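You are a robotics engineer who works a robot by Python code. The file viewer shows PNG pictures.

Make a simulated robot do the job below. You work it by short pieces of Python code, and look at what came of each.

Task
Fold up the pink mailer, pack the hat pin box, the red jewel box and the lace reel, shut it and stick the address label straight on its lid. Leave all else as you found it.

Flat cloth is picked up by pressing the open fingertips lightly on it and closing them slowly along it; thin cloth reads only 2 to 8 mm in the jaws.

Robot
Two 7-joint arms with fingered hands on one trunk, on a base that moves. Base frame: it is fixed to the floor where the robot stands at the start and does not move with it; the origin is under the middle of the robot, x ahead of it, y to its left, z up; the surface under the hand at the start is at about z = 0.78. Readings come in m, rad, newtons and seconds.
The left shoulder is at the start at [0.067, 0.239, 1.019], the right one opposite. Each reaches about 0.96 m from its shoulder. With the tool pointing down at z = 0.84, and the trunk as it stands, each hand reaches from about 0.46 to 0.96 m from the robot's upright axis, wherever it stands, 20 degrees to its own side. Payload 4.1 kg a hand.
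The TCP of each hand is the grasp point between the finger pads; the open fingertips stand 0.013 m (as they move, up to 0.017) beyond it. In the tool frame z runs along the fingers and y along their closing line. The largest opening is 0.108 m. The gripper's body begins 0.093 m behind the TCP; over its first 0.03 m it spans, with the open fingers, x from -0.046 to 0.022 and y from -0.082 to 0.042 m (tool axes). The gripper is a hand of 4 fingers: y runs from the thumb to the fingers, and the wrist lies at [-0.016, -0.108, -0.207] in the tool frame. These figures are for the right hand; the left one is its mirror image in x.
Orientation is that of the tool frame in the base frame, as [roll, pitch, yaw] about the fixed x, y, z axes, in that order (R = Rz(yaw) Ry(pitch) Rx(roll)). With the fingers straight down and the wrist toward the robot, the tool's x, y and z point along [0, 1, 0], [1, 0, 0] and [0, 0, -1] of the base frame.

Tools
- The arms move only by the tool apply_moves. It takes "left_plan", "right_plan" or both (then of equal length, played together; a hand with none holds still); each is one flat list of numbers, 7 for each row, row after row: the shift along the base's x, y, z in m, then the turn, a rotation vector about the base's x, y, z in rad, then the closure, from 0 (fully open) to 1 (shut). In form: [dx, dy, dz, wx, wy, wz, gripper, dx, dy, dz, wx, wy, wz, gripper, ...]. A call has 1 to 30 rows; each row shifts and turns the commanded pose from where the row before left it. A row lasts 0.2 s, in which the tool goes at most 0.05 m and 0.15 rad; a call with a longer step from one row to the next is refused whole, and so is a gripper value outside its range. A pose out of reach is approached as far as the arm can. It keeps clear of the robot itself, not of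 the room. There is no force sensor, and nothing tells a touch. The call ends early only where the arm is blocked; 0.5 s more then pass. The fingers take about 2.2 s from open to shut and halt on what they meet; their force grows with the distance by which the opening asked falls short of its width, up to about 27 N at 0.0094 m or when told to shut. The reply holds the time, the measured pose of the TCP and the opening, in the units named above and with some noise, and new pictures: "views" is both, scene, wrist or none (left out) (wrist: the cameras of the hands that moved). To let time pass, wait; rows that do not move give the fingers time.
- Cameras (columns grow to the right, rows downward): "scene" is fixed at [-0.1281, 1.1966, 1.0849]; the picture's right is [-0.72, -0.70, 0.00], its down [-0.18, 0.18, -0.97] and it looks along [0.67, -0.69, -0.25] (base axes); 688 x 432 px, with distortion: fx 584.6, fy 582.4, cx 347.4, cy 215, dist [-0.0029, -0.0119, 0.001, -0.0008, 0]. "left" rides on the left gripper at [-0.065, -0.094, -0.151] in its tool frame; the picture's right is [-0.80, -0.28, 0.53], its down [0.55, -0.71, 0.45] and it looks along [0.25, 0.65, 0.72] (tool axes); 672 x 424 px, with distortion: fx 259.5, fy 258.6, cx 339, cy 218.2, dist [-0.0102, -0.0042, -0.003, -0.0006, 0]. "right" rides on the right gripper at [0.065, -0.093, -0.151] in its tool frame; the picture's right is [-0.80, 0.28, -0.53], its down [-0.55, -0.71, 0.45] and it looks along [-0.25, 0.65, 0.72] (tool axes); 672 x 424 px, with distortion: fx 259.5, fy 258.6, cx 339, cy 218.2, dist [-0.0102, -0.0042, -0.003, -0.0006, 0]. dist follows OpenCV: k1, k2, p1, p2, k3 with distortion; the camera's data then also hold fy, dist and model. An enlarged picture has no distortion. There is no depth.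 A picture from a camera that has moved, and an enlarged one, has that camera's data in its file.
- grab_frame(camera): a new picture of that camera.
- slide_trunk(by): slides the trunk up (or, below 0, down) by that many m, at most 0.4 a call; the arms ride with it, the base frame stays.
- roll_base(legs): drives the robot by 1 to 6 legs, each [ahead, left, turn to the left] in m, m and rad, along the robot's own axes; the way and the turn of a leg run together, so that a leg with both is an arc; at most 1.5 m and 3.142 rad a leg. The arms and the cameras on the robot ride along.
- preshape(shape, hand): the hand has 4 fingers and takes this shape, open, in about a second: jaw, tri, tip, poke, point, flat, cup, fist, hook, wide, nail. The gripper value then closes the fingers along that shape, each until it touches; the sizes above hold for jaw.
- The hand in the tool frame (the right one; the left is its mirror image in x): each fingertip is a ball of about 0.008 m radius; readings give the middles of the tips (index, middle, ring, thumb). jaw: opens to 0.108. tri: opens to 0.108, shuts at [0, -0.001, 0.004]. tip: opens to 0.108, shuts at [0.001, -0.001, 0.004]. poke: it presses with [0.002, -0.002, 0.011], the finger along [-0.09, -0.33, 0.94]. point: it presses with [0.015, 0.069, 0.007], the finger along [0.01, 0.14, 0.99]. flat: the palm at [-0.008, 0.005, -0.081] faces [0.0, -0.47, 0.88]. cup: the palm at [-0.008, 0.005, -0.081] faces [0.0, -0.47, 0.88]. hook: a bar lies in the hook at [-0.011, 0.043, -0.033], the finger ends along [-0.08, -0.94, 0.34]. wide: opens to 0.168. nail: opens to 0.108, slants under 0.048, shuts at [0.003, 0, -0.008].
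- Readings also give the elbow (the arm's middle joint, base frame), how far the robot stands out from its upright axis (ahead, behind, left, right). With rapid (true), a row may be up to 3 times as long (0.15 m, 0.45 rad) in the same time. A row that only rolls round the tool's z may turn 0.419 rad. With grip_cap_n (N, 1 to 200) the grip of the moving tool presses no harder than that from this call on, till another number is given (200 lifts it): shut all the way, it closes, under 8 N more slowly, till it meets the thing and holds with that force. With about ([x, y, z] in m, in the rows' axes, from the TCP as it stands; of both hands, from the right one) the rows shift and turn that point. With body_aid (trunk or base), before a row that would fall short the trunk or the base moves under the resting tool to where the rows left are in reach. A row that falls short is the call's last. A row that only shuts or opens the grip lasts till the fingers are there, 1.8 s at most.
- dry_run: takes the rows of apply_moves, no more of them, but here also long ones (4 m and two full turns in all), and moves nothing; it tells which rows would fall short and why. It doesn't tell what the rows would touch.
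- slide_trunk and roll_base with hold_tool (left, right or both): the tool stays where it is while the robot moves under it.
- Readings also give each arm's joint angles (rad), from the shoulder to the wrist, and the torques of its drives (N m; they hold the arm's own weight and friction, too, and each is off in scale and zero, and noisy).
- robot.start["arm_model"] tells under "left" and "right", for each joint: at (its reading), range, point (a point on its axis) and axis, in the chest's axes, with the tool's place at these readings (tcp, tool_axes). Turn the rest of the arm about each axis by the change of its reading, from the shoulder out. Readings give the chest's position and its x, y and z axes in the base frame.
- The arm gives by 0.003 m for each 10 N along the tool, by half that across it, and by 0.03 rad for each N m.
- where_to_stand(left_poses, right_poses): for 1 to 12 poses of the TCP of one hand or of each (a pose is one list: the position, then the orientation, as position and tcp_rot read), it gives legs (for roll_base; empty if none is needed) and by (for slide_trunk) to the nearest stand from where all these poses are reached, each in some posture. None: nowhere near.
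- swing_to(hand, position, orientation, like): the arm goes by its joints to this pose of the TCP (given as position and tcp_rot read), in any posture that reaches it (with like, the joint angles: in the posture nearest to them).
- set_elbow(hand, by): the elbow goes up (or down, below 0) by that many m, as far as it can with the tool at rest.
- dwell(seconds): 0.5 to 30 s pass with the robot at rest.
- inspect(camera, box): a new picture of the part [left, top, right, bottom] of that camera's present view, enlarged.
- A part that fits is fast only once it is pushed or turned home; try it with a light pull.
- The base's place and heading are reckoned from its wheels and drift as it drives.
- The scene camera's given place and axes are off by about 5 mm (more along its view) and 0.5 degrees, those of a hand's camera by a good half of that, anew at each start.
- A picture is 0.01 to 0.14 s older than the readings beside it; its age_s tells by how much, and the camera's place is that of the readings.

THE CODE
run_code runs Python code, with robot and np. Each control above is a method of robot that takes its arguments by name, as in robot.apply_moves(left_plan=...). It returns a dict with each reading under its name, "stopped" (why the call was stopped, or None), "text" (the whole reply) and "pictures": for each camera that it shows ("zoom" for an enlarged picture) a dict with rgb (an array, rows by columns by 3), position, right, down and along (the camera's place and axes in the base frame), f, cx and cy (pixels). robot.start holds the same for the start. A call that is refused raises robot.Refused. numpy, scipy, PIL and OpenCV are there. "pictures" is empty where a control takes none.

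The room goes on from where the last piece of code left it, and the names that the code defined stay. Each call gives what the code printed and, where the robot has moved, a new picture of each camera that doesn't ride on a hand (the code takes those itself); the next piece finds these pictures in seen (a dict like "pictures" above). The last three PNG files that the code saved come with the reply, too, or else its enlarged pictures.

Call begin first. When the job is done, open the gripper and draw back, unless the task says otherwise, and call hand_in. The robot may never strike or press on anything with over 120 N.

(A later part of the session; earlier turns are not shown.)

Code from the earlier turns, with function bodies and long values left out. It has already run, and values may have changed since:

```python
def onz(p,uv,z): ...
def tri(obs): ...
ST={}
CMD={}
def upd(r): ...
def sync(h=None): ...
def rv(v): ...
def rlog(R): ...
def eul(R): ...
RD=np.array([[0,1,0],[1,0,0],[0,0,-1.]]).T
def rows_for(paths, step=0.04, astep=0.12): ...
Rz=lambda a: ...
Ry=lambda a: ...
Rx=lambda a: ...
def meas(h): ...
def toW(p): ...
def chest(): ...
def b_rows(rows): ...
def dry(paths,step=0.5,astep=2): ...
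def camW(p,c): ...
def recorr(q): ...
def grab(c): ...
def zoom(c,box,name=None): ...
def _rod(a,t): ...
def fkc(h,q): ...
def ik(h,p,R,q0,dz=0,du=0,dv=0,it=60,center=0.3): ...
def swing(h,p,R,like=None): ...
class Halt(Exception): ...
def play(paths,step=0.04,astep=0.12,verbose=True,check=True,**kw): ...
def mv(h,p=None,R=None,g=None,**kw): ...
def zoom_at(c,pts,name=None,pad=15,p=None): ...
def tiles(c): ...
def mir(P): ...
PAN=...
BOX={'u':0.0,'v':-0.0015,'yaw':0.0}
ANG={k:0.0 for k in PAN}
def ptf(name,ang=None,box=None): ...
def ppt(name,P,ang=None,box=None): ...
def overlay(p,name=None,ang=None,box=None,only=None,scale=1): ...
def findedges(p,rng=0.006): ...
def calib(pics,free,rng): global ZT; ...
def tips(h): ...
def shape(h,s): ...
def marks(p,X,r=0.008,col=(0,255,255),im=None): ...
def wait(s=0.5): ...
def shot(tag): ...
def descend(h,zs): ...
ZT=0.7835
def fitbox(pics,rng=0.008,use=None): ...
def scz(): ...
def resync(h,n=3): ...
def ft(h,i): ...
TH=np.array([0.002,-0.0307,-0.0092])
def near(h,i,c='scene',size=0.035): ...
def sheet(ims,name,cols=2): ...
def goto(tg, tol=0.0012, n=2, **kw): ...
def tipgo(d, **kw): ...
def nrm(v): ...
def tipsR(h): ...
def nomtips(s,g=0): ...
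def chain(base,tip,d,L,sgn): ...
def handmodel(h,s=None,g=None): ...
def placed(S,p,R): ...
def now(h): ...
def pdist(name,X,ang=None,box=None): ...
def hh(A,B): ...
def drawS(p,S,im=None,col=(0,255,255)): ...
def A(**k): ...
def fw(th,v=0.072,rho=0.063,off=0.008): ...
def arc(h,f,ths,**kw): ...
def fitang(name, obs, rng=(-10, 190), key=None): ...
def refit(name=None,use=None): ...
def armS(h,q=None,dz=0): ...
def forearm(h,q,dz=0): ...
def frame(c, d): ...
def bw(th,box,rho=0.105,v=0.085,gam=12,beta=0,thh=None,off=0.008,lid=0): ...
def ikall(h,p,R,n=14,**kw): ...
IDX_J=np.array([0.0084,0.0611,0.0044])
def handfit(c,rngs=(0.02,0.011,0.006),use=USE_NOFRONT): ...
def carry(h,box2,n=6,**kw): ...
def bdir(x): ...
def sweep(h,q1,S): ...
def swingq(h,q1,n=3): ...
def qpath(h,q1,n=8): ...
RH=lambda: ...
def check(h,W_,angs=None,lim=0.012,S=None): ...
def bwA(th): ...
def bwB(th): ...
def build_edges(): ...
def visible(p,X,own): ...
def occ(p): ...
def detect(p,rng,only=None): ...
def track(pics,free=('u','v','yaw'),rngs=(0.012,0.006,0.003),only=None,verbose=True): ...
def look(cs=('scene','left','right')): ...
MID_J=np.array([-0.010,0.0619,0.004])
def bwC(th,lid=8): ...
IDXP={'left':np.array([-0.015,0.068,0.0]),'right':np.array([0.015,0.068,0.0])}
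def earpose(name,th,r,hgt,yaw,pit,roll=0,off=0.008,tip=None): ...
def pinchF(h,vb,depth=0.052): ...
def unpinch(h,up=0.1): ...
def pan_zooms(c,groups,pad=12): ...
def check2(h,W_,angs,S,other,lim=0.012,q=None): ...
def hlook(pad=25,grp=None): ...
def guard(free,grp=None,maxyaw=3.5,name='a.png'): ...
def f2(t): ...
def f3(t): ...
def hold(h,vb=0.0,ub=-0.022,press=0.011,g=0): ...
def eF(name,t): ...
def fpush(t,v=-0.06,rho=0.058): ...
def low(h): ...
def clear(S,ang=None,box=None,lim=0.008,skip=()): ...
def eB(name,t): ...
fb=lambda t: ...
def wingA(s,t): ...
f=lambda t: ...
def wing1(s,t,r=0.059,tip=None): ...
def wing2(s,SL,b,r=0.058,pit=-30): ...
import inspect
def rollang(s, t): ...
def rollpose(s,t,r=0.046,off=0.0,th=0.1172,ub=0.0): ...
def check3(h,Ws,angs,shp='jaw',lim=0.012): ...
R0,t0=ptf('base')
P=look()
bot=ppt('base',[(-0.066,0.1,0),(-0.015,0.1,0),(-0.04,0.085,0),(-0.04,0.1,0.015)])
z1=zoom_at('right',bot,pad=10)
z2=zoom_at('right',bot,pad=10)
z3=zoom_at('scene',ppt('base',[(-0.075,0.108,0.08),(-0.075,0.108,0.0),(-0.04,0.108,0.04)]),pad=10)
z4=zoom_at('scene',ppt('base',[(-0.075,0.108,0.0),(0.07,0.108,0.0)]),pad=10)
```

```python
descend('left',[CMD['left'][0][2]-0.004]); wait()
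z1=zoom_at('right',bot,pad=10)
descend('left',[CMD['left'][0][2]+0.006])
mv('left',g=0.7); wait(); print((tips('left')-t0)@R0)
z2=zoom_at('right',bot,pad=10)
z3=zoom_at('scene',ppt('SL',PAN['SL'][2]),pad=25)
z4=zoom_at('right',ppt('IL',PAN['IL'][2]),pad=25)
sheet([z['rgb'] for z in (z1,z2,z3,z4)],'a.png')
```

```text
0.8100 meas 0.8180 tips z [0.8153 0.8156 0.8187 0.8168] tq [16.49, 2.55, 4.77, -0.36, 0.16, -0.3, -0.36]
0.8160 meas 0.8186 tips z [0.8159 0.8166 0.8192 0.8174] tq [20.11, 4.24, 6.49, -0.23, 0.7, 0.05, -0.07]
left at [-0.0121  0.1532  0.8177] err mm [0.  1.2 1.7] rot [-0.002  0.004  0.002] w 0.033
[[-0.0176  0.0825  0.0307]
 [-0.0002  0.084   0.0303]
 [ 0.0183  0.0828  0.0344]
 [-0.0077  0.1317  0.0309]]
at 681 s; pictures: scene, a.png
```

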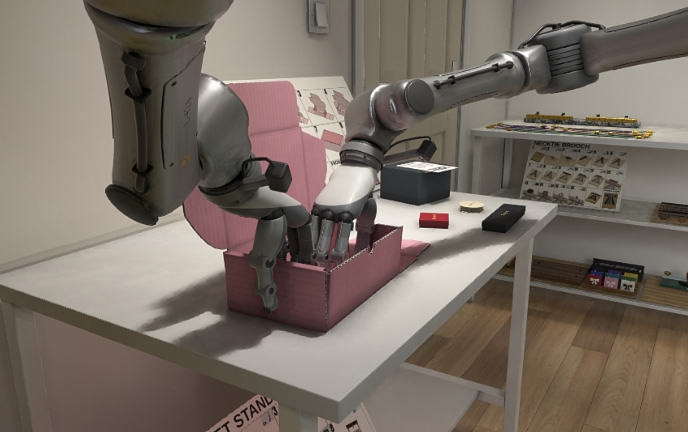

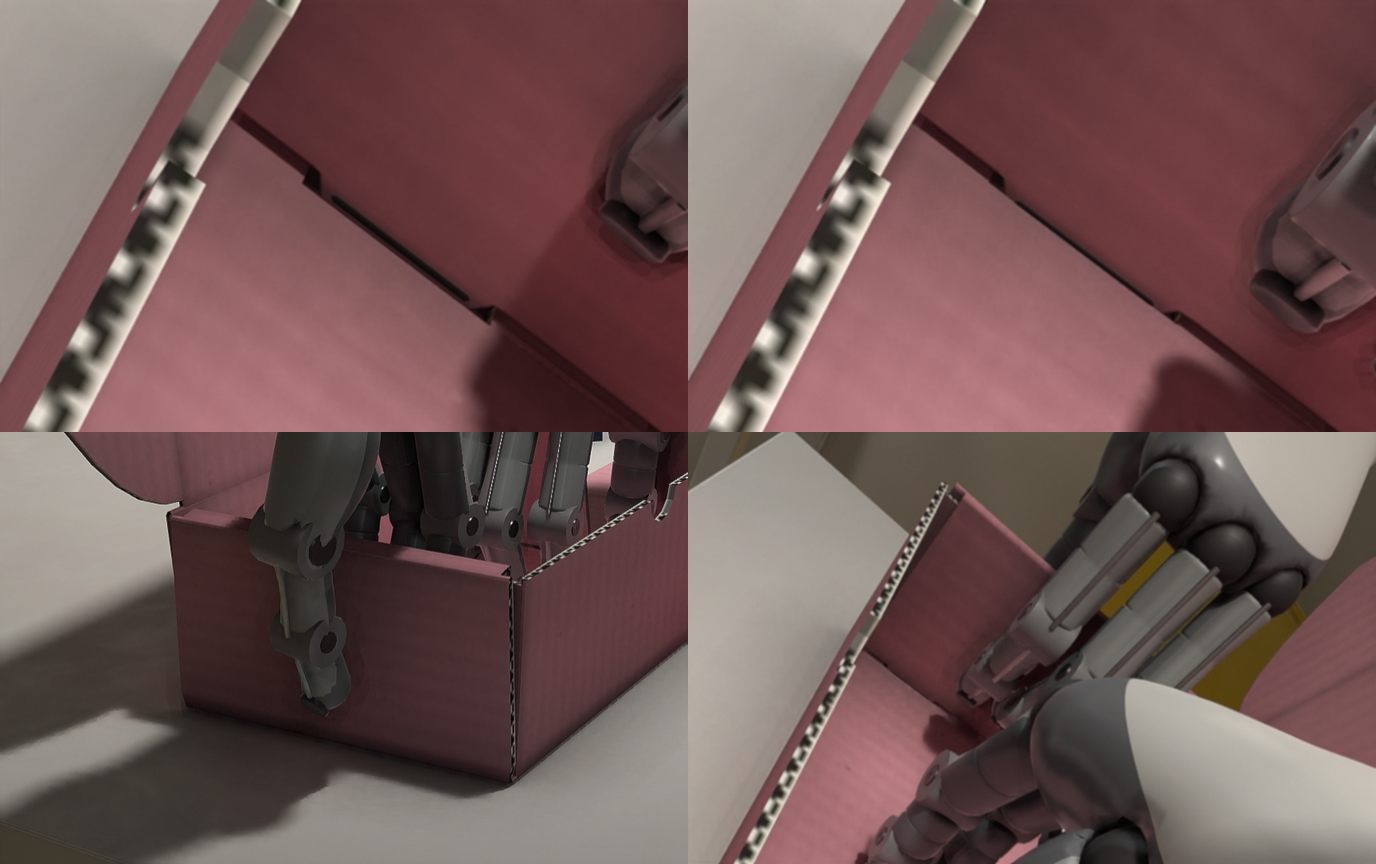

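```python
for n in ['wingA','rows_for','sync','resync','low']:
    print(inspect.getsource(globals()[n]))
print(TH)
mv('left',g=1.0,verbose=False); wait()
mv('right',CMD['right'][0]+[0,0,0.02],step=0.01,verbose=False)
mv('right',CMD['right'][0]+[0,0,0.14],step=0.03)
mv('right',CMD['right'][0]+[-0.0,-0.2,0.0],step=0.04)
print(ST['right_joint angles'],ST['right_elbow'])
P=look()
track(P,free=('u','v','yaw','F','B','eFR','eBR','SR'),rngs=(0.008,0.005,0.003))
sheet([overlay(p) for p in P]+[P[2]['rgb']],'a.png')
```

```text
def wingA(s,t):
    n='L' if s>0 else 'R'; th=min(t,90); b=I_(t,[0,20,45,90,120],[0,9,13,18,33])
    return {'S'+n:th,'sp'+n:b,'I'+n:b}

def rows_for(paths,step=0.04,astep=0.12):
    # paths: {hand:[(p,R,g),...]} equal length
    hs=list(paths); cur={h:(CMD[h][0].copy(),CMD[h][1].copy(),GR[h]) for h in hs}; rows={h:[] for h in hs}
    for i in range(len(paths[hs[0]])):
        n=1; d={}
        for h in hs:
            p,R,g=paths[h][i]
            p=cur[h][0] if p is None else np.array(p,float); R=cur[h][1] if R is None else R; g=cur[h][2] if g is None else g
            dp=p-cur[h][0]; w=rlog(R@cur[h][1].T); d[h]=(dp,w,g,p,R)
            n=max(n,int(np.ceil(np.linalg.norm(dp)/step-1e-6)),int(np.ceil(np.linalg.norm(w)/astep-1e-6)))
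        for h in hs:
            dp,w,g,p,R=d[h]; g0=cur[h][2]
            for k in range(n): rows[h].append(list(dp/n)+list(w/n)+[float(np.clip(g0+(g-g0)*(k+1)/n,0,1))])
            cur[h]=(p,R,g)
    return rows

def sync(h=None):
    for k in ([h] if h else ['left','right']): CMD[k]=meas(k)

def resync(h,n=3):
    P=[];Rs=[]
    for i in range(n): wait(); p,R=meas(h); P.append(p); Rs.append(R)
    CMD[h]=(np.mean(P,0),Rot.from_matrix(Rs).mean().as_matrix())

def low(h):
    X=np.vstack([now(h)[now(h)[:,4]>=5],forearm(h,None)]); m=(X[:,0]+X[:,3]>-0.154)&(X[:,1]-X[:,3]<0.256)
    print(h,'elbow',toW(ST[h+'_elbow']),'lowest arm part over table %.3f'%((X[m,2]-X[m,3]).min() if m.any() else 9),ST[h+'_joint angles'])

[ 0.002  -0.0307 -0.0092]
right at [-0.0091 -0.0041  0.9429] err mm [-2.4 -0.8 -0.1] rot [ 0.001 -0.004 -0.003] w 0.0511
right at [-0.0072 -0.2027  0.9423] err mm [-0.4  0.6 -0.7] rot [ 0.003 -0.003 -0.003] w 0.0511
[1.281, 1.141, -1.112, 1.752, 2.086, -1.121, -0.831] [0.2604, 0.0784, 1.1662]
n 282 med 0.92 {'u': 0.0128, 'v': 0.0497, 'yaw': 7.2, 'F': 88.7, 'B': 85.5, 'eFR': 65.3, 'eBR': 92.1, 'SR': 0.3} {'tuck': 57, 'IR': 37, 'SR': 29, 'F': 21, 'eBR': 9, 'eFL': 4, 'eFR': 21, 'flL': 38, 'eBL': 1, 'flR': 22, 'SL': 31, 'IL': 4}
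at 688 s; pictures: scene, a.png
```

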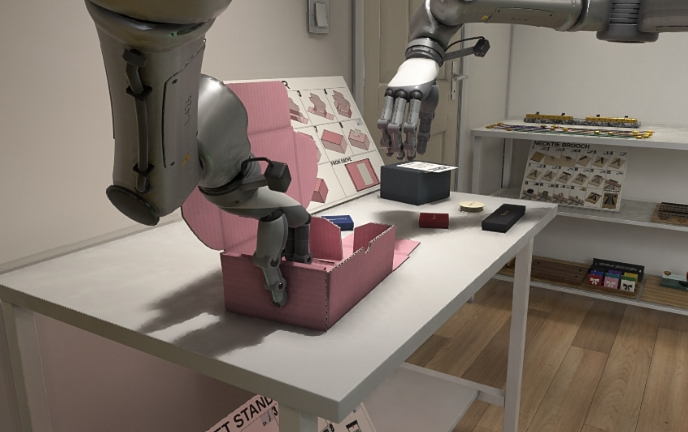

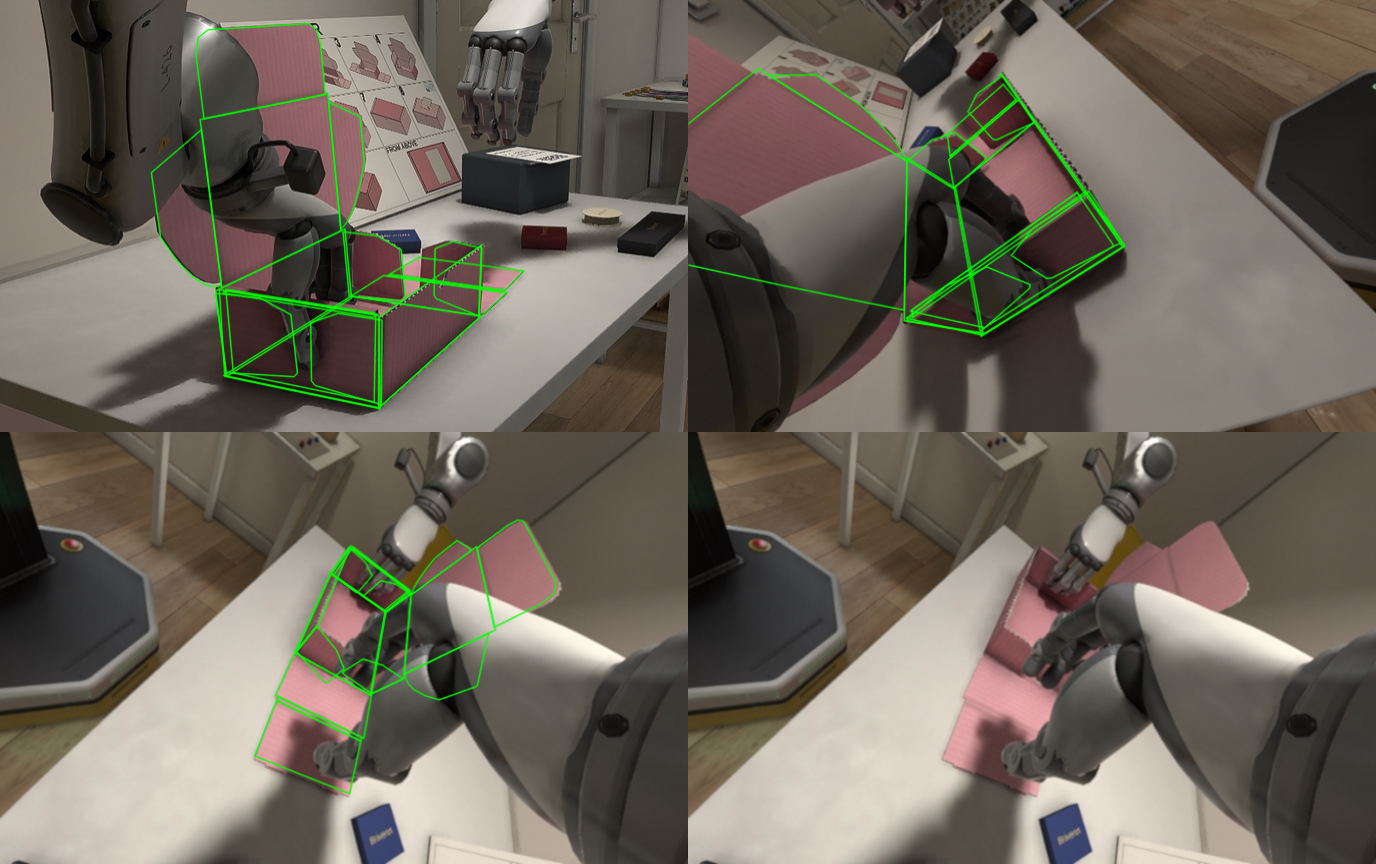

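```python
print(IDXP,IDX_J,MID_J)
Z=pan_zooms('right',[['eFR','eBR']])+pan_zooms('scene',[['eFR','eBR']])
sheet([overlay(p,only=['eFR','eBR','base']) for p in Z]+[p['rgb'] for p in Z],'a.png')
```

```text
{'left': array([-0.015,  0.068,  0.   ]), 'right': array([0.015, 0.068, 0.   ])} [0.0084 0.0611 0.0044] [-0.01    0.0619  0.004 ]
at 688 s; pictures: a.png
```

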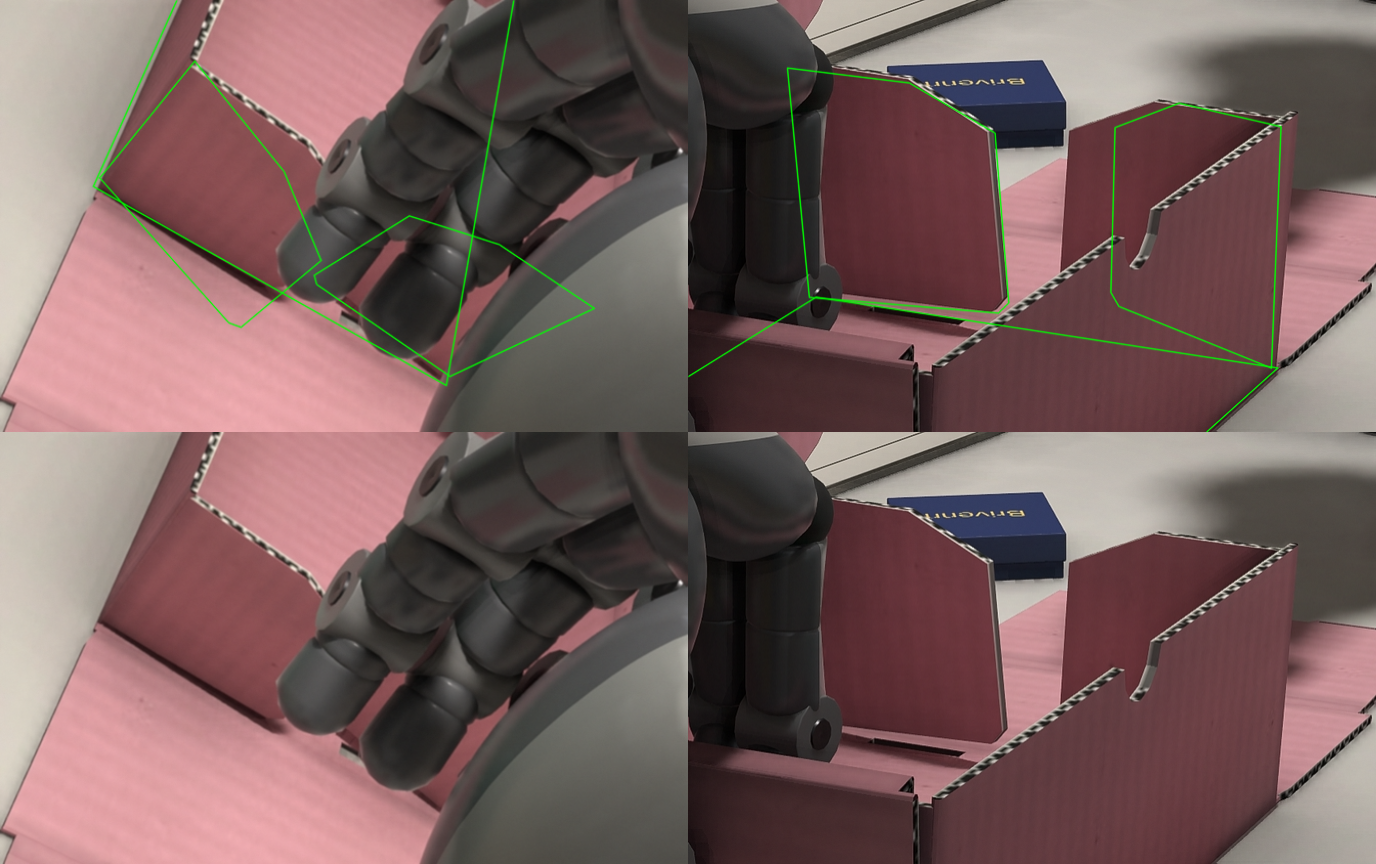

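```python
ANG.update(eFR=88,F=87,eBR=94,SR=0)
track(Z+P,free=('u','v','yaw','F','B','eFR','eBR'),rngs=(0.004,0.003))
sheet([overlay(p,only=['eFR','eBR','base','F']) for p in Z],'a.png')
def ptf(name,ang=None,box=None):
    ang=ang or ANG; box=box or BOX
    if name=='base':
        R=Rz(box['yaw']); t=np.array([box['u'],box['v'],box.get('z',ZT)])
        if box.get('tilt'):
            o=np.array([0,0.1085,-0.003]); Rl=Rx(-box['tilt']); return R@Rl,t+R@(o-Rl@o)
        return R,t
    par,(o,a),_=PAN[name]; R,t=ptf(par,ang,box); o=np.array([o[0],o[1],-0.0015]); Rl=_rod(np.array([a[0],a[1],0.]),np.radians(ang[name]))
    return R@Rl,t+R@(o-Rl@o)
print(ppt('IR',[(0,-0.258,0)],box={**BOX,'tilt':9}))
# thumb poses, box flat
for t in [6,8,10,15,20,30,45,70,90,105,120]:
    for pit in ([-25,-36] if t<21 else [None]):
        p,R=wing1(-1,t)
        if pit:
            Pt=p+R@(TH*[-1,1,1]); R=Rz(BOX['yaw']+82)@Ry(pit)@RD; p=Pt-R@(TH*[-1,1,1])
        q,e,m,el=ik('right',p,R,ST['right_joint angles'],center=0.1)
        X=np.vstack([placed(handmodel('right','nail',0.58),p,R),forearm('right',q)])
        print(t,pit,p,'e%.3f m%.2f'%(e,m),el,clear(X,A(**wingA(-1,t)),lim=0.008), 'low %.3f'%(forearm('right',q)[:,2]-forearm('right',q)[:,3]).min())
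```

```text
n 358 med 0.68 {'u': 0.014, 'v': 0.0463, 'yaw': 7.2, 'F': 87.8, 'B': 85.9, 'eFR': 74.3, 'eBR': 95.4} {'SR': 52, 'F': 50, 'eFR': 32, 'IR': 51, 'eBR': 19, 'SL': 27, 'tuck': 52, 'eFL': 1, 'flL': 38, 'eBL': 1, 'flR': 24, 'IL': 4}
[[ 0.0455 -0.2047  0.8408]]
6 -25 [ 0.0431 -0.1663  0.7976] e0.000 m0.79 [-0.2722 -0.4485  0.9646] ['IR~thumb tip -0', 'IR~thumb 2', 'table~thumb 1'] low 0.880
6 -36 [ 0.0431 -0.1677  0.8036] e0.000 m0.67 [-0.282  -0.4312  0.9332] ['IR~thumb tip -0', 'IR~thumb 3', 'table~thumb -3'] low 0.848
8 -25 [ 0.043  -0.1656  0.8044] e0.000 m0.79 [-0.2718 -0.4505  0.9676] ['IR~thumb tip -0', 'IR~thumb 2'] low 0.883
8 -36 [ 0.043  -0.1671  0.8104] e0.000 m0.68 [-0.282  -0.4334  0.9352] ['IR~thumb tip -1', 'IR~thumb 3', 'table~thumb 4'] low 0.850
10 -25 [ 0.0429 -0.1646  0.8112] e0.000 m0.79 [-0.2713 -0.4522  0.9705] ['IR~thumb tip -0', 'IR~thumb 3'] low 0.885
10 -36 [ 0.0429 -0.1661  0.8172] e0.000 m0.68 [-0.2818 -0.4353  0.9372] ['IR~thumb tip -1', 'IR~thumb 4'] low 0.852
15 -25 [ 0.0424 -0.1605  0.8278] e0.000 m0.80 [-0.2697 -0.4557  0.9776] ['IR~thumb tip -1', 'IR~thumb 4'] low 0.893
15 -36 [ 0.0424 -0.162   0.8338] e0.000 m0.70 [-0.2811 -0.4395  0.9421] ['IR~thumb tip -1', 'IR~thumb 5'] low 0.857
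20 -25 [ 0.0416 -0.1542  0.8437] e0.000 m0.81 [-0.2676 -0.458   0.9843] ['IR~thumb tip -1', 'IR~thumb 5'] low 0.899
20 -36 [ 0.0416 -0.1557  0.8497] e0.000 m0.71 [-0.2799 -0.4424  0.9468] ['IR~thumb tip -1', 'IR~thumb 5'] low 0.862
30 None [ 0.0398 -0.1408  0.8703] e0.000 m0.80 [-0.2696 -0.4541  0.9757] ['IR~thumb tip -1', 'IR~thumb 6'] low 0.891
45 None [ 0.0362 -0.1115  0.8987] e0.000 m0.85 [-0.2588 -0.4529  0.9934] ['IR~thumb tip -1', 'IR~thumb 7'] low 0.908
70 None [ 0.0287 -0.0513  0.9224] e0.000 m0.91 [-0.2364 -0.4361  1.0171] ['IR~thumb tip -1', 'IR~thumb 6'] low 0.932
90 None [0.0222 0.0002 0.9215] e0.000 m0.90 [-0.2261 -0.4124  1.0088] ['IR~thumb tip -1', 'IR~thumb 5'] low 0.924
105 None [0.0205 0.0135 0.9134] e0.000 m0.90 [-0.2272 -0.4044  0.9969] ['IR~thumb tip -1', 'IR~thumb 3'] low 0.912
120 None [0.0191 0.024  0.9022] e0.000 m0.92 [-0.2301 -0.3967  0.9831] ['IR~thumb tip -0', 'IR~thumb 1'] low 0.898
at 688 s; pictures: a.png
```

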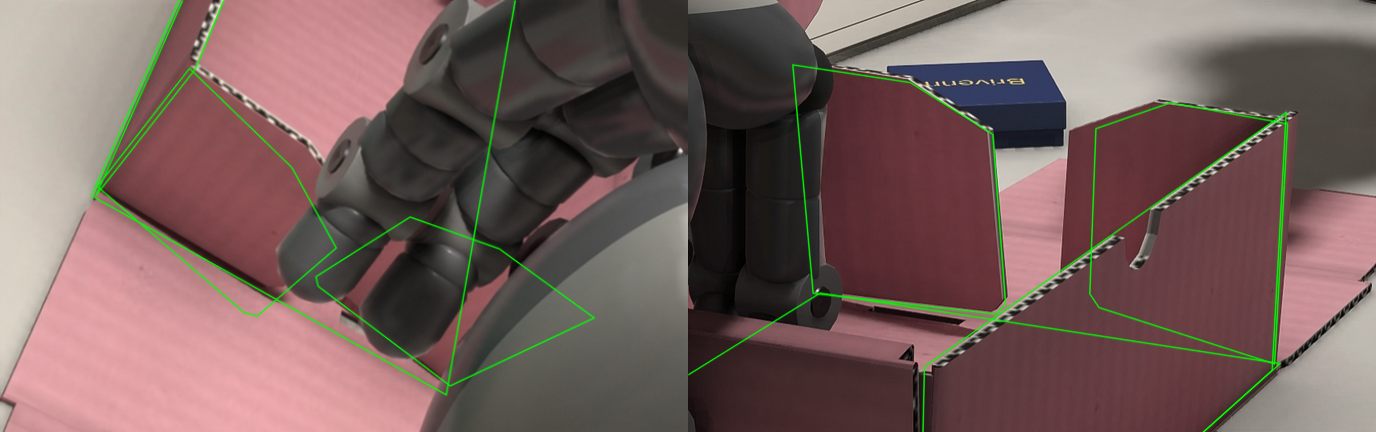

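```python
ANG.update(eFR=88,F=87)
track(Z+P,free=('u','v','yaw'),rngs=(0.004,0.003),only=['SR','IR','SL','flL','flR','tuck','base'])
for F_ in (85,87,89):
    ANG['F']=F_
    print(F_,fitang('eFR',[(Z[1],'eFR',(-0.1245,-0.1695),(382,130)),(Z[1],'eFR',(-0.1375,-0.144),(470,102))]), fitang('eFR',[(Z[0],'eFR',(-0.1375,-0.144,-0.003),(300,143))]))
print(fitang('F',[(Z[1],'F',(-0.1428,-0.105,-0.003),(609,113))]),fitang('F',[(Z[0],'F',(-0.1428,-0.105,-0.003),(192,65))]))
ANG.update(eFR=86,F=86)
sheet([overlay(p,only=['eFR','eBR','base','F','SR']) for p in Z],'a.png')
```

```text
n 247 med 0.88 {'u': 0.0139, 'v': 0.0462, 'yaw': 7.2} {'SR': 51, 'IR': 56, 'SL': 26, 'tuck': 52, 'flL': 33, 'flR': 26}
85 (np.float64(90.0), np.float64(8.749443903732578)) (np.float64(89.0), np.float64(14.773809868831274))
87 (np.float64(85.0), np.float64(9.017828483020638)) (np.float64(92.0), np.float64(8.155724225898302))
89 (np.float64(81.0), np.float64(12.322308020703018)) (np.float64(94.0), np.float64(2.033401218351828))
(np.float64(88.0), np.float64(1.0889027385766858)) (np.float64(90.0), np.float64(2.7964262787911687))
at 688 s; pictures: a.png
```

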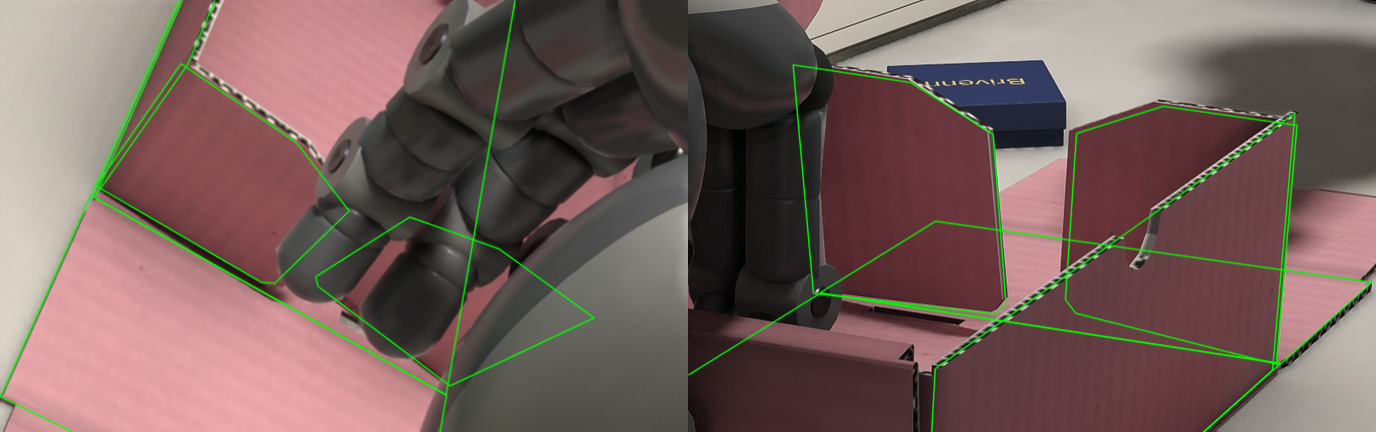

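```python
ANG.update(eFR=88,F=88)
shape('right','nail'); mv('right',g=0.58,verbose=False)
def tiltto(h,t1,n=4,**kw):
    R0,t0=ptf('base'); p,R=CMD[h]; pl=R0.T@(p-t0); Rl=R0.T@R; W_=[]; ta=BOX.get('tilt',0)
    for f in np.linspace(0,1,n+1)[1:]:
        R1,t1_=ptf('base',box={**BOX,'tilt':ta*(1-f)+t1*f}); W_.append((t1_+R1@pl,R1@Rl,None))
    play({h:W_},**kw); BOX['tilt']=t1
tiltto('left',7); wait()
P=look()
sheet([overlay(p) for p in P]+[overlay(pan_zooms('scene',[['SR','IR','F']])[0])],'a.png')
```

```text
left at [-0.0127  0.1565  0.8175] err mm [-0.   0.2  1.7] rot [0.006 0.001 0.001] w 0.0074
at 693 s; pictures: scene, a.png
```

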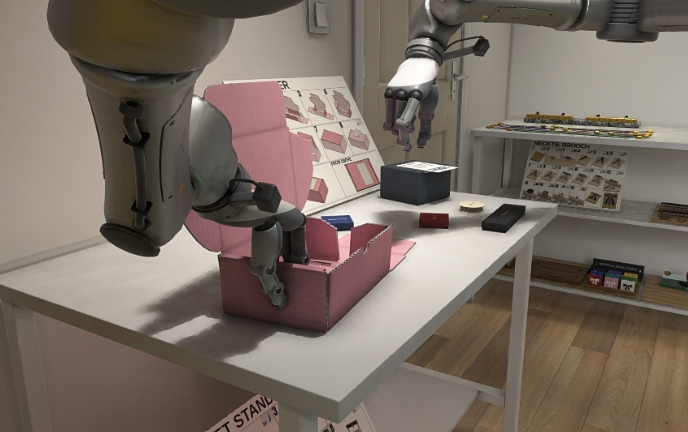

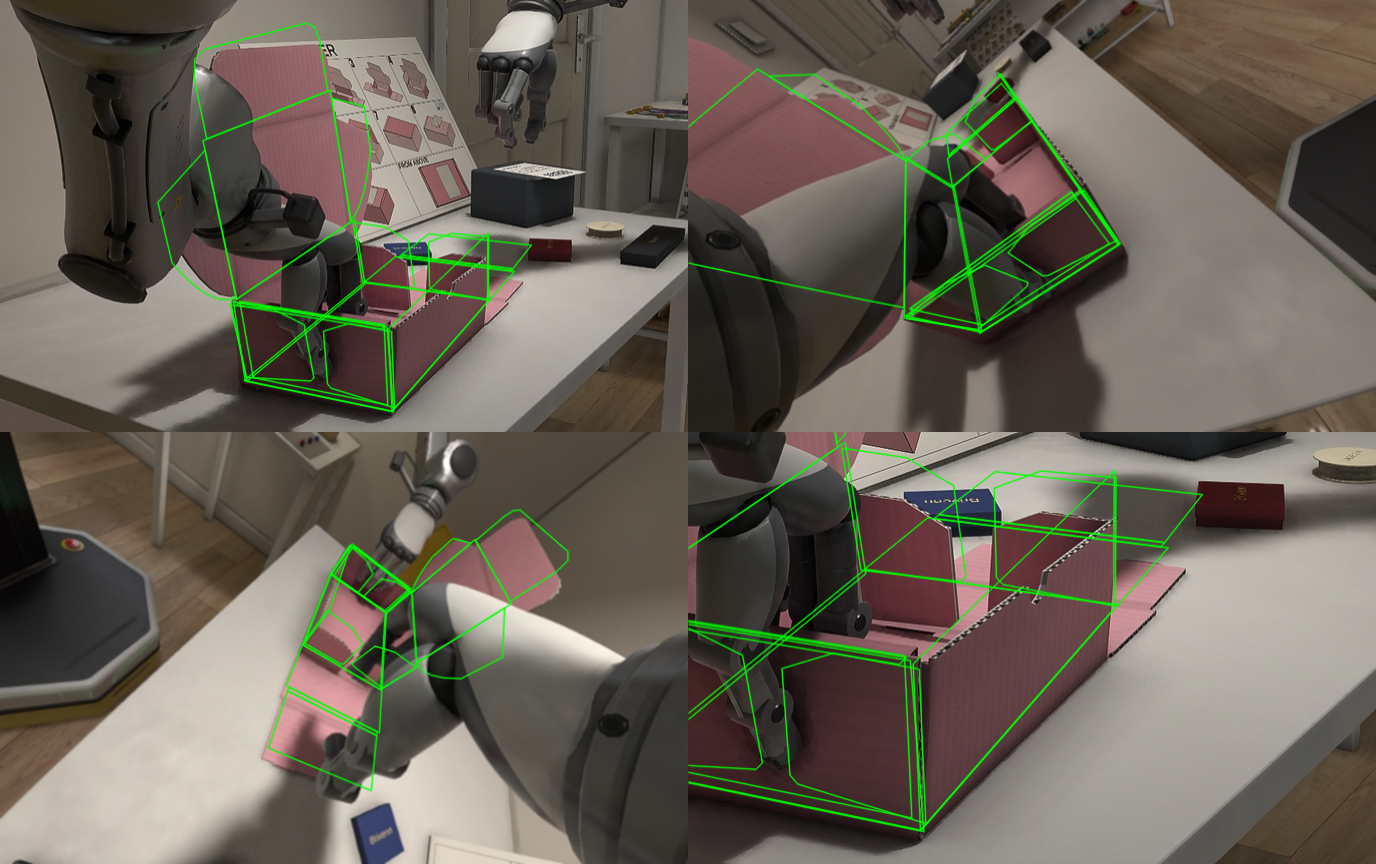

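```python
BOX['tilt']=0
track(P,free=('u','v','yaw'),rngs=(0.008,0.005,0.003),only=['SR','IR','SL','flL','flR','tuck','F'])
mv('left',g=0.7,verbose=False); wait()
R=Rz(BOX['yaw']-90)@RD; p=ppt('base',[(-0.01,0.104,0.060)])[0]
goto({'left':(p,R)},step=0.015)
mv('left',g=1.0); wait(); R0,t0=ptf('base'); print((tips('left')-t0)@R0)
descend('left',[p[2]-0.003,p[2]-0.005])
tiltto('left',7); wait(); print((tips('left')-t0)@R0)
P=look()
sheet([overlay(p) for p in P]+[overlay(pan_zooms('scene',[['SR','IR','F']])[0])],'a.png')
```

```text
n 196 med 0.80 {'u': 0.0141, 'v': 0.0532, 'yaw': 8.4} {'tuck': 37, 'IR': 36, 'SR': 24, 'F': 19, 'flL': 33, 'flR': 19, 'SL': 25}
left at [-0.0115  0.1542  0.8443] err [-0.5 -0.4  0.8]
left at [-0.0116  0.1544  0.8441] err mm [-0.6 -0.1  0.6] rot [0.002 0.007 0.006] w 0.0052
[[-0.0208  0.0957  0.0571]
 [-0.0001  0.0964  0.0564]
 [ 0.0166  0.0978  0.0604]
 [-0.0108  0.1154  0.0579]]
0.8405 meas 0.8438 tips z [0.8403 0.8396 0.8436 0.8411] tq [19.21, 3.52, 6.58, -0.93, 0.49, 0.04, -0.18]
0.8385 meas 0.8436 tips z [0.8401 0.8394 0.8434 0.8409] tq [17.91, 3.6, 5.39, -1.52, 0.2, -0.2, -0.24]
left at [-0.0122  0.1623  0.8436] err mm [-0.1  0.7  5. ] rot [0.003 0.003 0.003] w 0.0028
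[[-0.0204  0.104   0.0574]
 [ 0.0003  0.1046  0.0568]
 [ 0.0179  0.106   0.0612]
 [-0.0104  0.1237  0.056 ]]
at 702 s; pictures: scene, a.png
```

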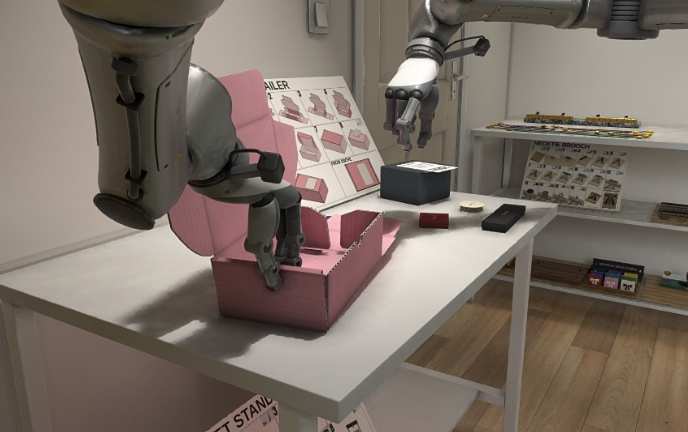

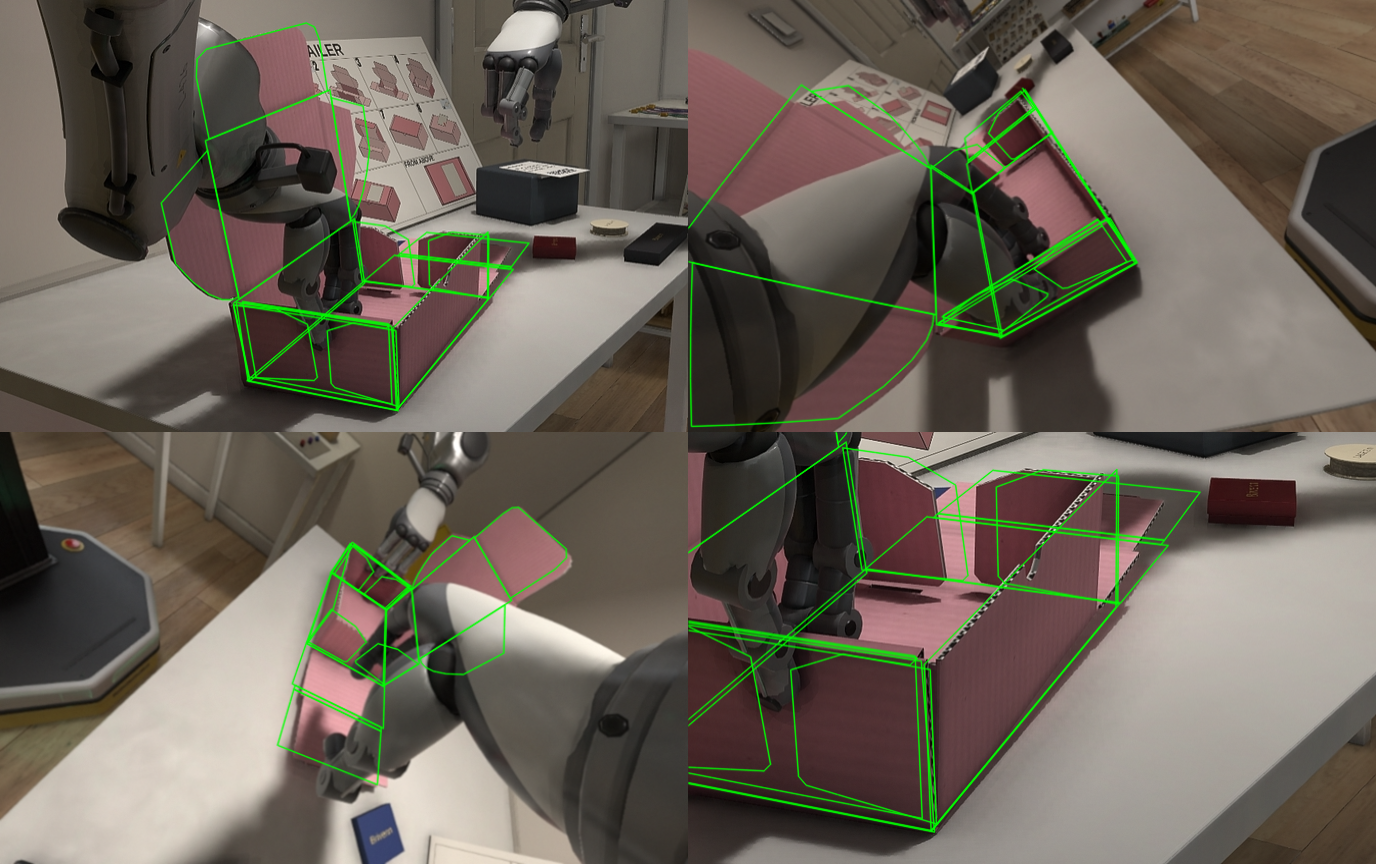

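```python
src=inspect.getsource(track).replace("k in('u','v','yaw','z')","k in('u','v','yaw','z','tilt')")
exec(src)
BOX['yaw']=10.5; BOX['tilt']=6.3
Z=pan_zooms('scene',[['SR','IR','F']])+pan_zooms('right',[['SR','IR']])
track(P+Z,free=('u','v','yaw','tilt','SR'),rngs=(0.008,0.005,0.003),only=['SR','IR','SL','flL','flR','tuck','F'])
sheet([overlay(p) for p in Z],'a.png')
print(ppt('IR',PAN['IR'][2]))
```

```text
n 305 med 0.78 {'u': 0.0182, 'v': 0.0577, 'yaw': 11.7, 'tilt': 6.1, 'SR': -0.4} {'tuck': 57, 'IR': 52, 'SR': 26, 'F': 53, 'flL': 37, 'flR': 32, 'SL': 43}
[[-0.0093 -0.137   0.8145]
 [ 0.0075 -0.2057  0.8215]
 [ 0.1328 -0.1797  0.8215]
 [ 0.1209 -0.11    0.8145]]
at 702 s; pictures: a.png
```

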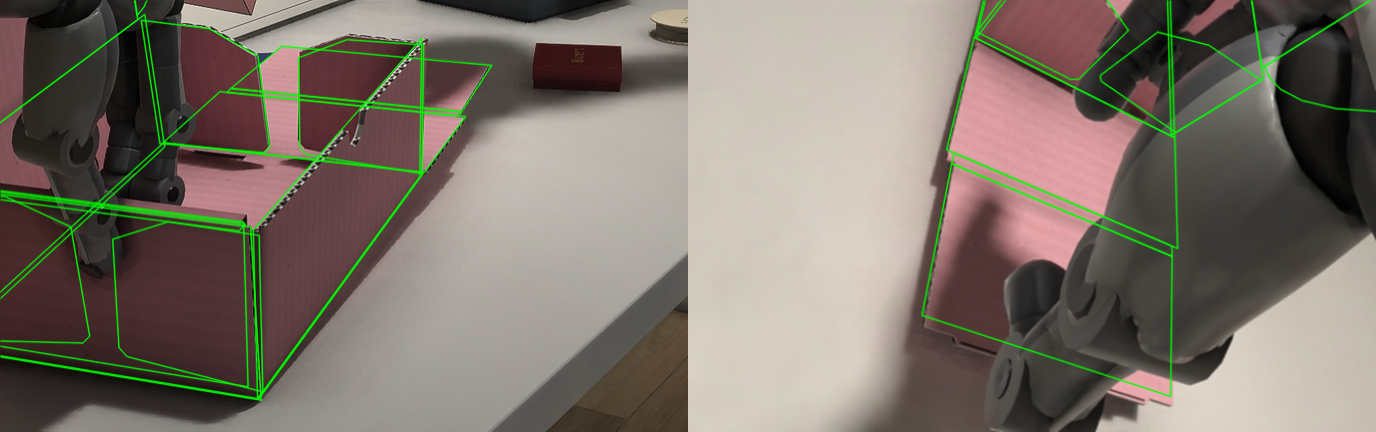

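```python
p,R=CMD['left']; p=p+[0,0,0.0015]
play({'left':[(p,Rz(-a)@R,None) for a in (3,6,9,12)]}); wait()
c=np.array([BOX['u'],BOX['v'],0])-p*[1,1,0]; c=Rz(-11)@c+p*[1,1,0]; BOX.update(u=c[0],v=c[1],yaw=BOX['yaw']-11)
P=look(); Z=pan_zooms('scene',[['SR','IR','F']])+pan_zooms('right',[['SR','IR']])
track(P+Z,free=('u','v','yaw','tilt'),rngs=(0.014,0.008,0.005,0.003),only=['SR','IR','SL','flL','flR','tuck','F'])
sheet([overlay(p) for p in Z+P[::2]],'a.png')
print(ppt('IR',PAN['IR'][2]))
```

```text
left at [-0.0121  0.1624  0.8435] err mm [-0.   0.8  3.4] rot [0.005 0.004 0.004] w 0.0037
n 368 med 0.57 {'u': 0.0065, 'v': 0.0575, 'yaw': 4.4, 'tilt': 0.2} {'tuck': 68, 'IR': 88, 'SR': 53, 'F': 45, 'flL': 45, 'flR': 26, 'SL': 39}
[[-0.0455 -0.134   0.7838]
 [-0.0376 -0.2046  0.7835]
 [ 0.09   -0.1949  0.7835]
 [ 0.0871 -0.1239  0.7838]]
at 704 s; pictures: scene, a.png
```

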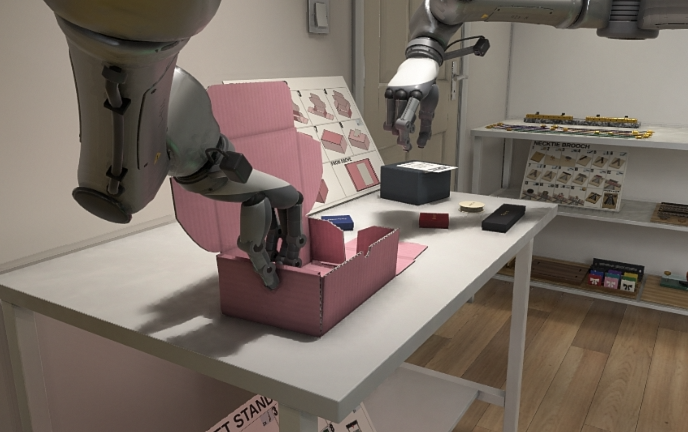

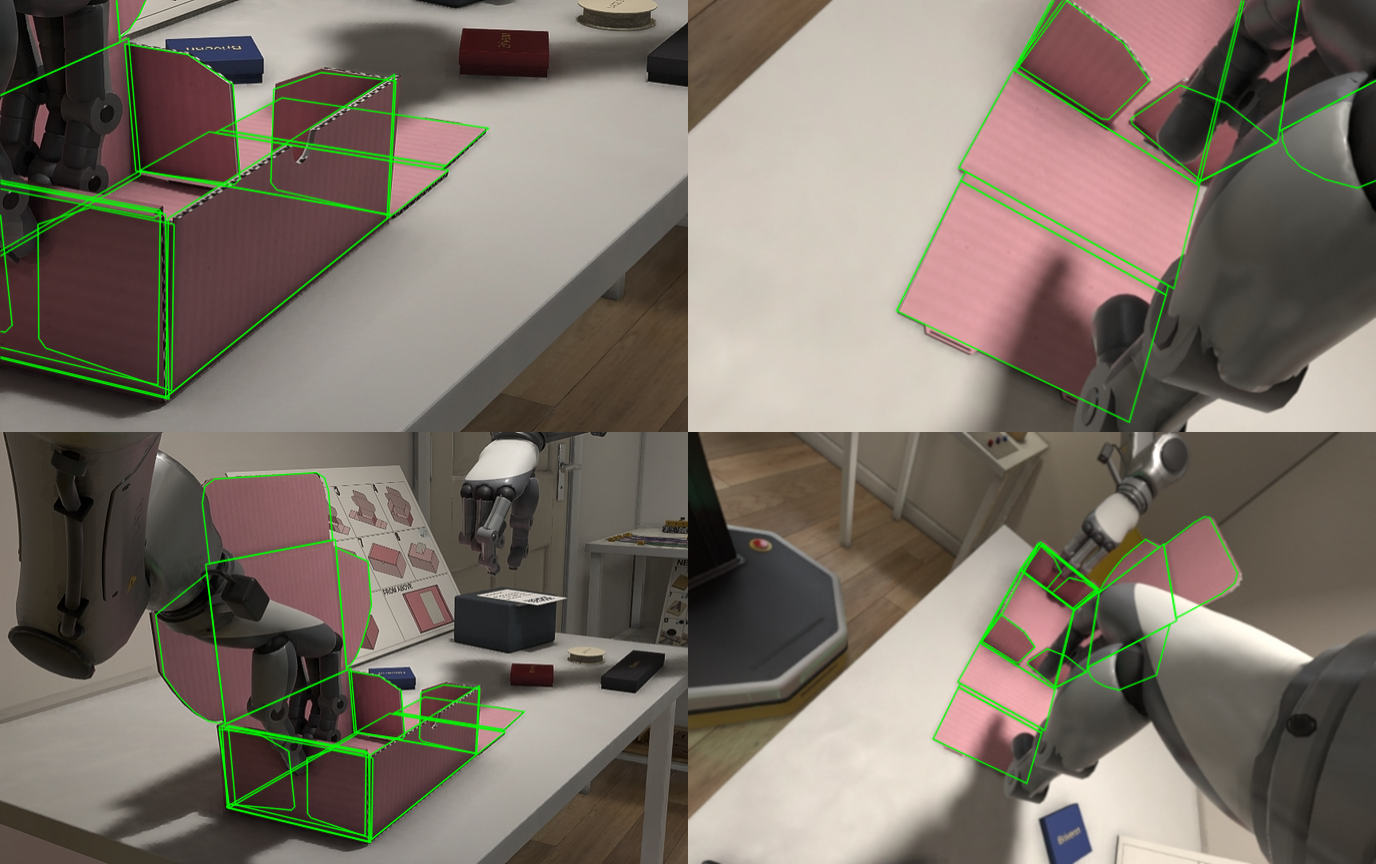

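```python
BOX['tilt']=0; ANG['SR']=0
p,R=CMD['left']; p=p+[0,0,0.003]
play({'left':[(p,R,None),(p,Rz(-96)@RD,None),(p,Rz(-99)@RD,None)]},astep=0.06); wait()
P=hlook(); BOX['yaw']-=4; BOX['u']-=0.007
track(P,free=('u','v','yaw'),rngs=(0.012,0.008,0.005,0.003),only=['SR','IR','SL','flL','flR','tuck','F'])
descend('left',[p[2]-0.003,p[2]-0.0055])
tiltto('left',7); wait()
P=look(); Z=pan_zooms('scene',[['SR','IR','F']])+pan_zooms('right',[['SR','IR']]); BOX['yaw']+=1.5; BOX['tilt']=6.3
track(P+Z,free=('u','v','yaw','tilt'),rngs=(0.014,0.008,0.005,0.003),only=['SR','IR','SL','flL','flR','tuck','F'])
sheet([overlay(p) for p in Z+P[::2]],'a.png')
print(ppt('IR',PAN['IR'][2]))
```

```text
left at [-0.0111  0.1619  0.8452] err mm [0.9 0.3 2.1] rot [0.001 0.008 0.005] w 0.0036
n 139 med 0.67 {'u': -0.0034, 'v': 0.0593, 'yaw': -1.4} {'tuck': 19, 'flL': 27, 'SL': 25, 'flR': 13, 'IR': 28, 'SR': 24}
0.8401 meas 0.8433 tips z [0.8388 0.8398 0.8428 0.8417] tq [19.61, 3.8, 6.36, -1.48, 0.53, 0.01, -0.28]
0.8376 meas 0.8431 tips z [0.8386 0.8396 0.8433 0.8415] tq [18.42, 3.52, 4.85, -1.36, 0.26, -0.22, -0.42]
left at [-0.0118  0.1683  0.8445] err mm [ 0.1 -0.3  6.5] rot [-0.     0.003  0.005] w 0.0035
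n 374 med 0.60 {'u': -0.0039, 'v': 0.0581, 'yaw': -1.6, 'tilt': 4.3} {'tuck': 74, 'IR': 73, 'F': 45, 'flL': 45, 'flR': 24, 'SL': 51, 'SR': 58}
[[-0.0756 -0.1259  0.8058]
 [-0.0751 -0.1967  0.8111]
 [ 0.0528 -0.2004  0.8111]
 [ 0.0573 -0.1297  0.8058]]
at 709 s; pictures: scene, a.png
```

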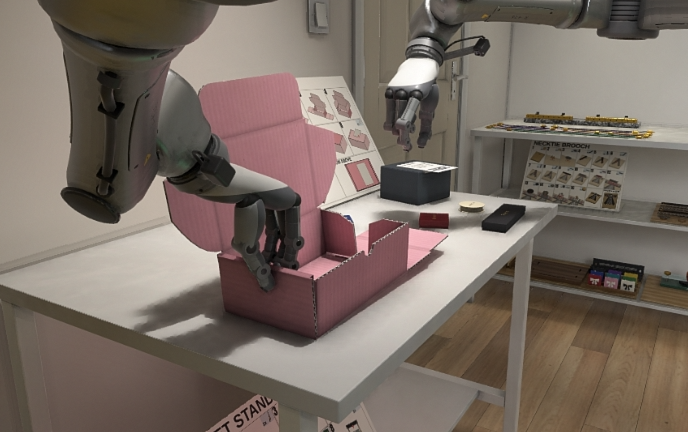

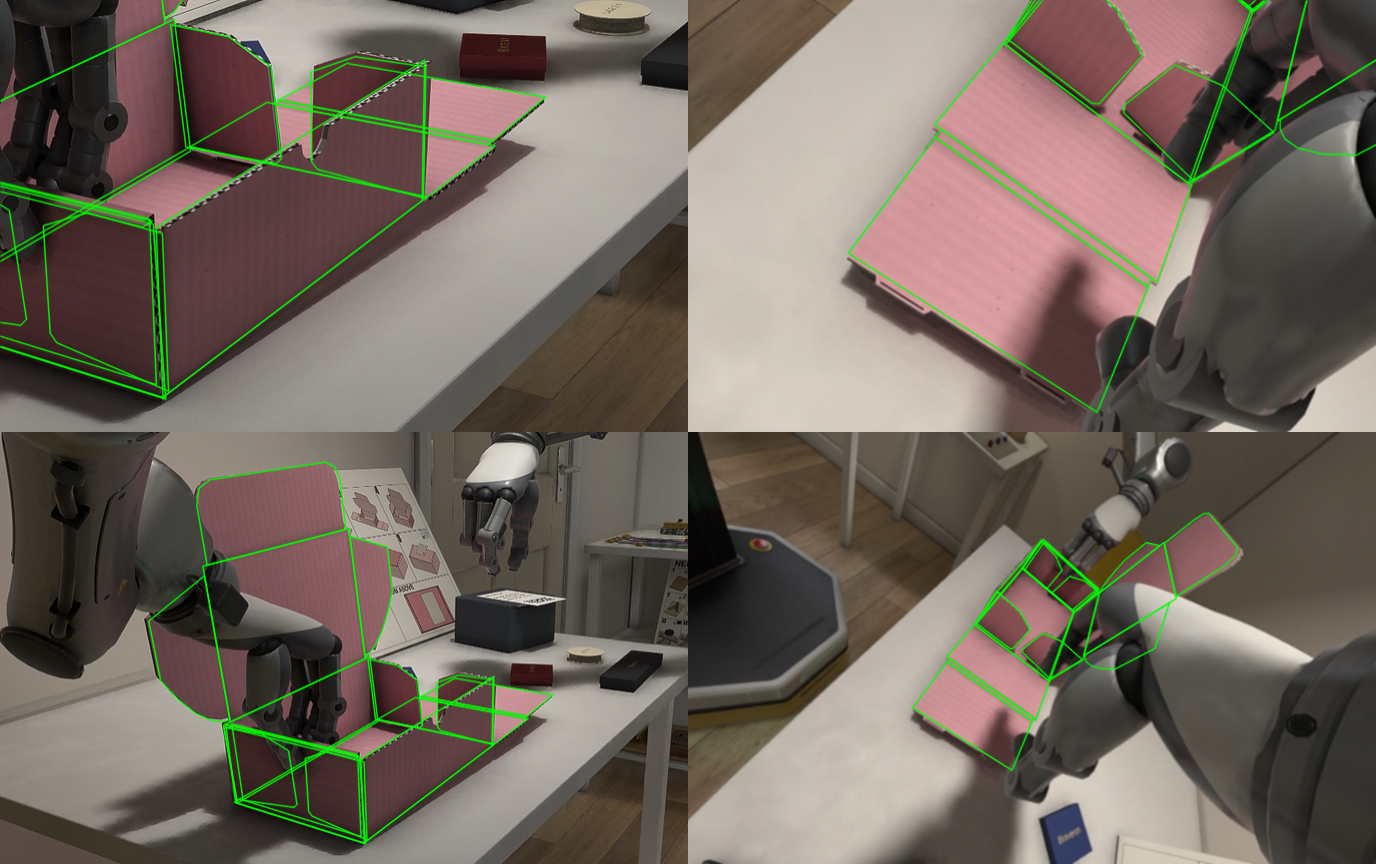

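```python
tiltto('left',BOX['tilt']+2.6,n=2); wait()
P=hlook(); Z=pan_zooms('scene',[['SR','IR','F']])+pan_zooms('right',[['SR','IR']])
track(P+Z,free=('u','v','yaw','tilt'),rngs=(0.008,0.005,0.003),only=['SR','IR','SL','flL','flR','tuck','F'])
E=ppt('IR',[(0,-0.258,-0.003)])[0]; print('end underside',E)
R=Rz(BOX['yaw']+82)@Ry(-33)@RD; THR=TH*[-1,1,1]; ev=Rz(BOX['yaw'])@[0,1,0]
Pt=E+ev*0.016; Pt[2]=0.803
pin=Pt-R@THR; pout=pin-ev*0.034
S=handmodel('right','nail',0.58)
check('right',[(pout+[0,0,0.08],R),(pout+[0,0,0.03],R),(pout,R),((pout+pin)/2,R),(pin,R)],S=S,lim=0.02)
```

```text
left at [-0.01    0.1695  0.8439] err mm [ 1.8 -1.8  6.1] rot [0.005 0.004 0.007] w 0.0035
n 270 med 0.52 {'u': -0.004, 'v': 0.0571, 'yaw': -1.6, 'tilt': 6.7} {'flL': 28, 'flR': 12, 'SL': 35, 'tuck': 42, 'SR': 56, 'IR': 64, 'F': 29}
end underside [-0.011  -0.1982  0.8233]
0 [-0.0083 -0.1856  0.892 ] e0.000 m0.41 [] index~ring 280
1 [-0.0083 -0.1856  0.842 ] e0.000 m0.43 ['IR~thumb tip 10', 'IR~thumb 16'] index~ring 278
2 [-0.0083 -0.1856  0.812 ] e0.000 m0.44 ['IR~index tip 4', 'IR~index 12', 'IR~middle 10', 'IR~ring 18', 'IR~thumb tip 18', 'table~thumb 8'] index~ring 280
3 [-0.0079 -0.1686  0.812 ] e0.000 m0.46 ['spR~index tip 17', 'spR~index 20', 'IR~index tip 6', 'IR~index 14', 'IR~middle 9', 'IR~ring 13', 'IR~thumb tip 12', 'IR~thumb 15', 'table~thumb 8'] index~ring 263
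4 [-0.0074 -0.1516  0.812 ] e0.000 m0.48 ['SR~index tip 11', 'SR~index 17', 'spR~index tip 8', 'spR~index 16', 'IR~index tip 8', 'IR~index 15', 'IR~middle 11', 'IR~ring 15', 'IR~thumb tip 10', 'IR~thumb 3', 'table~thumb 8'] index~ring 246
at 711 s; pictures: scene, 1290_zoom.png, 1292_zoom.png
```

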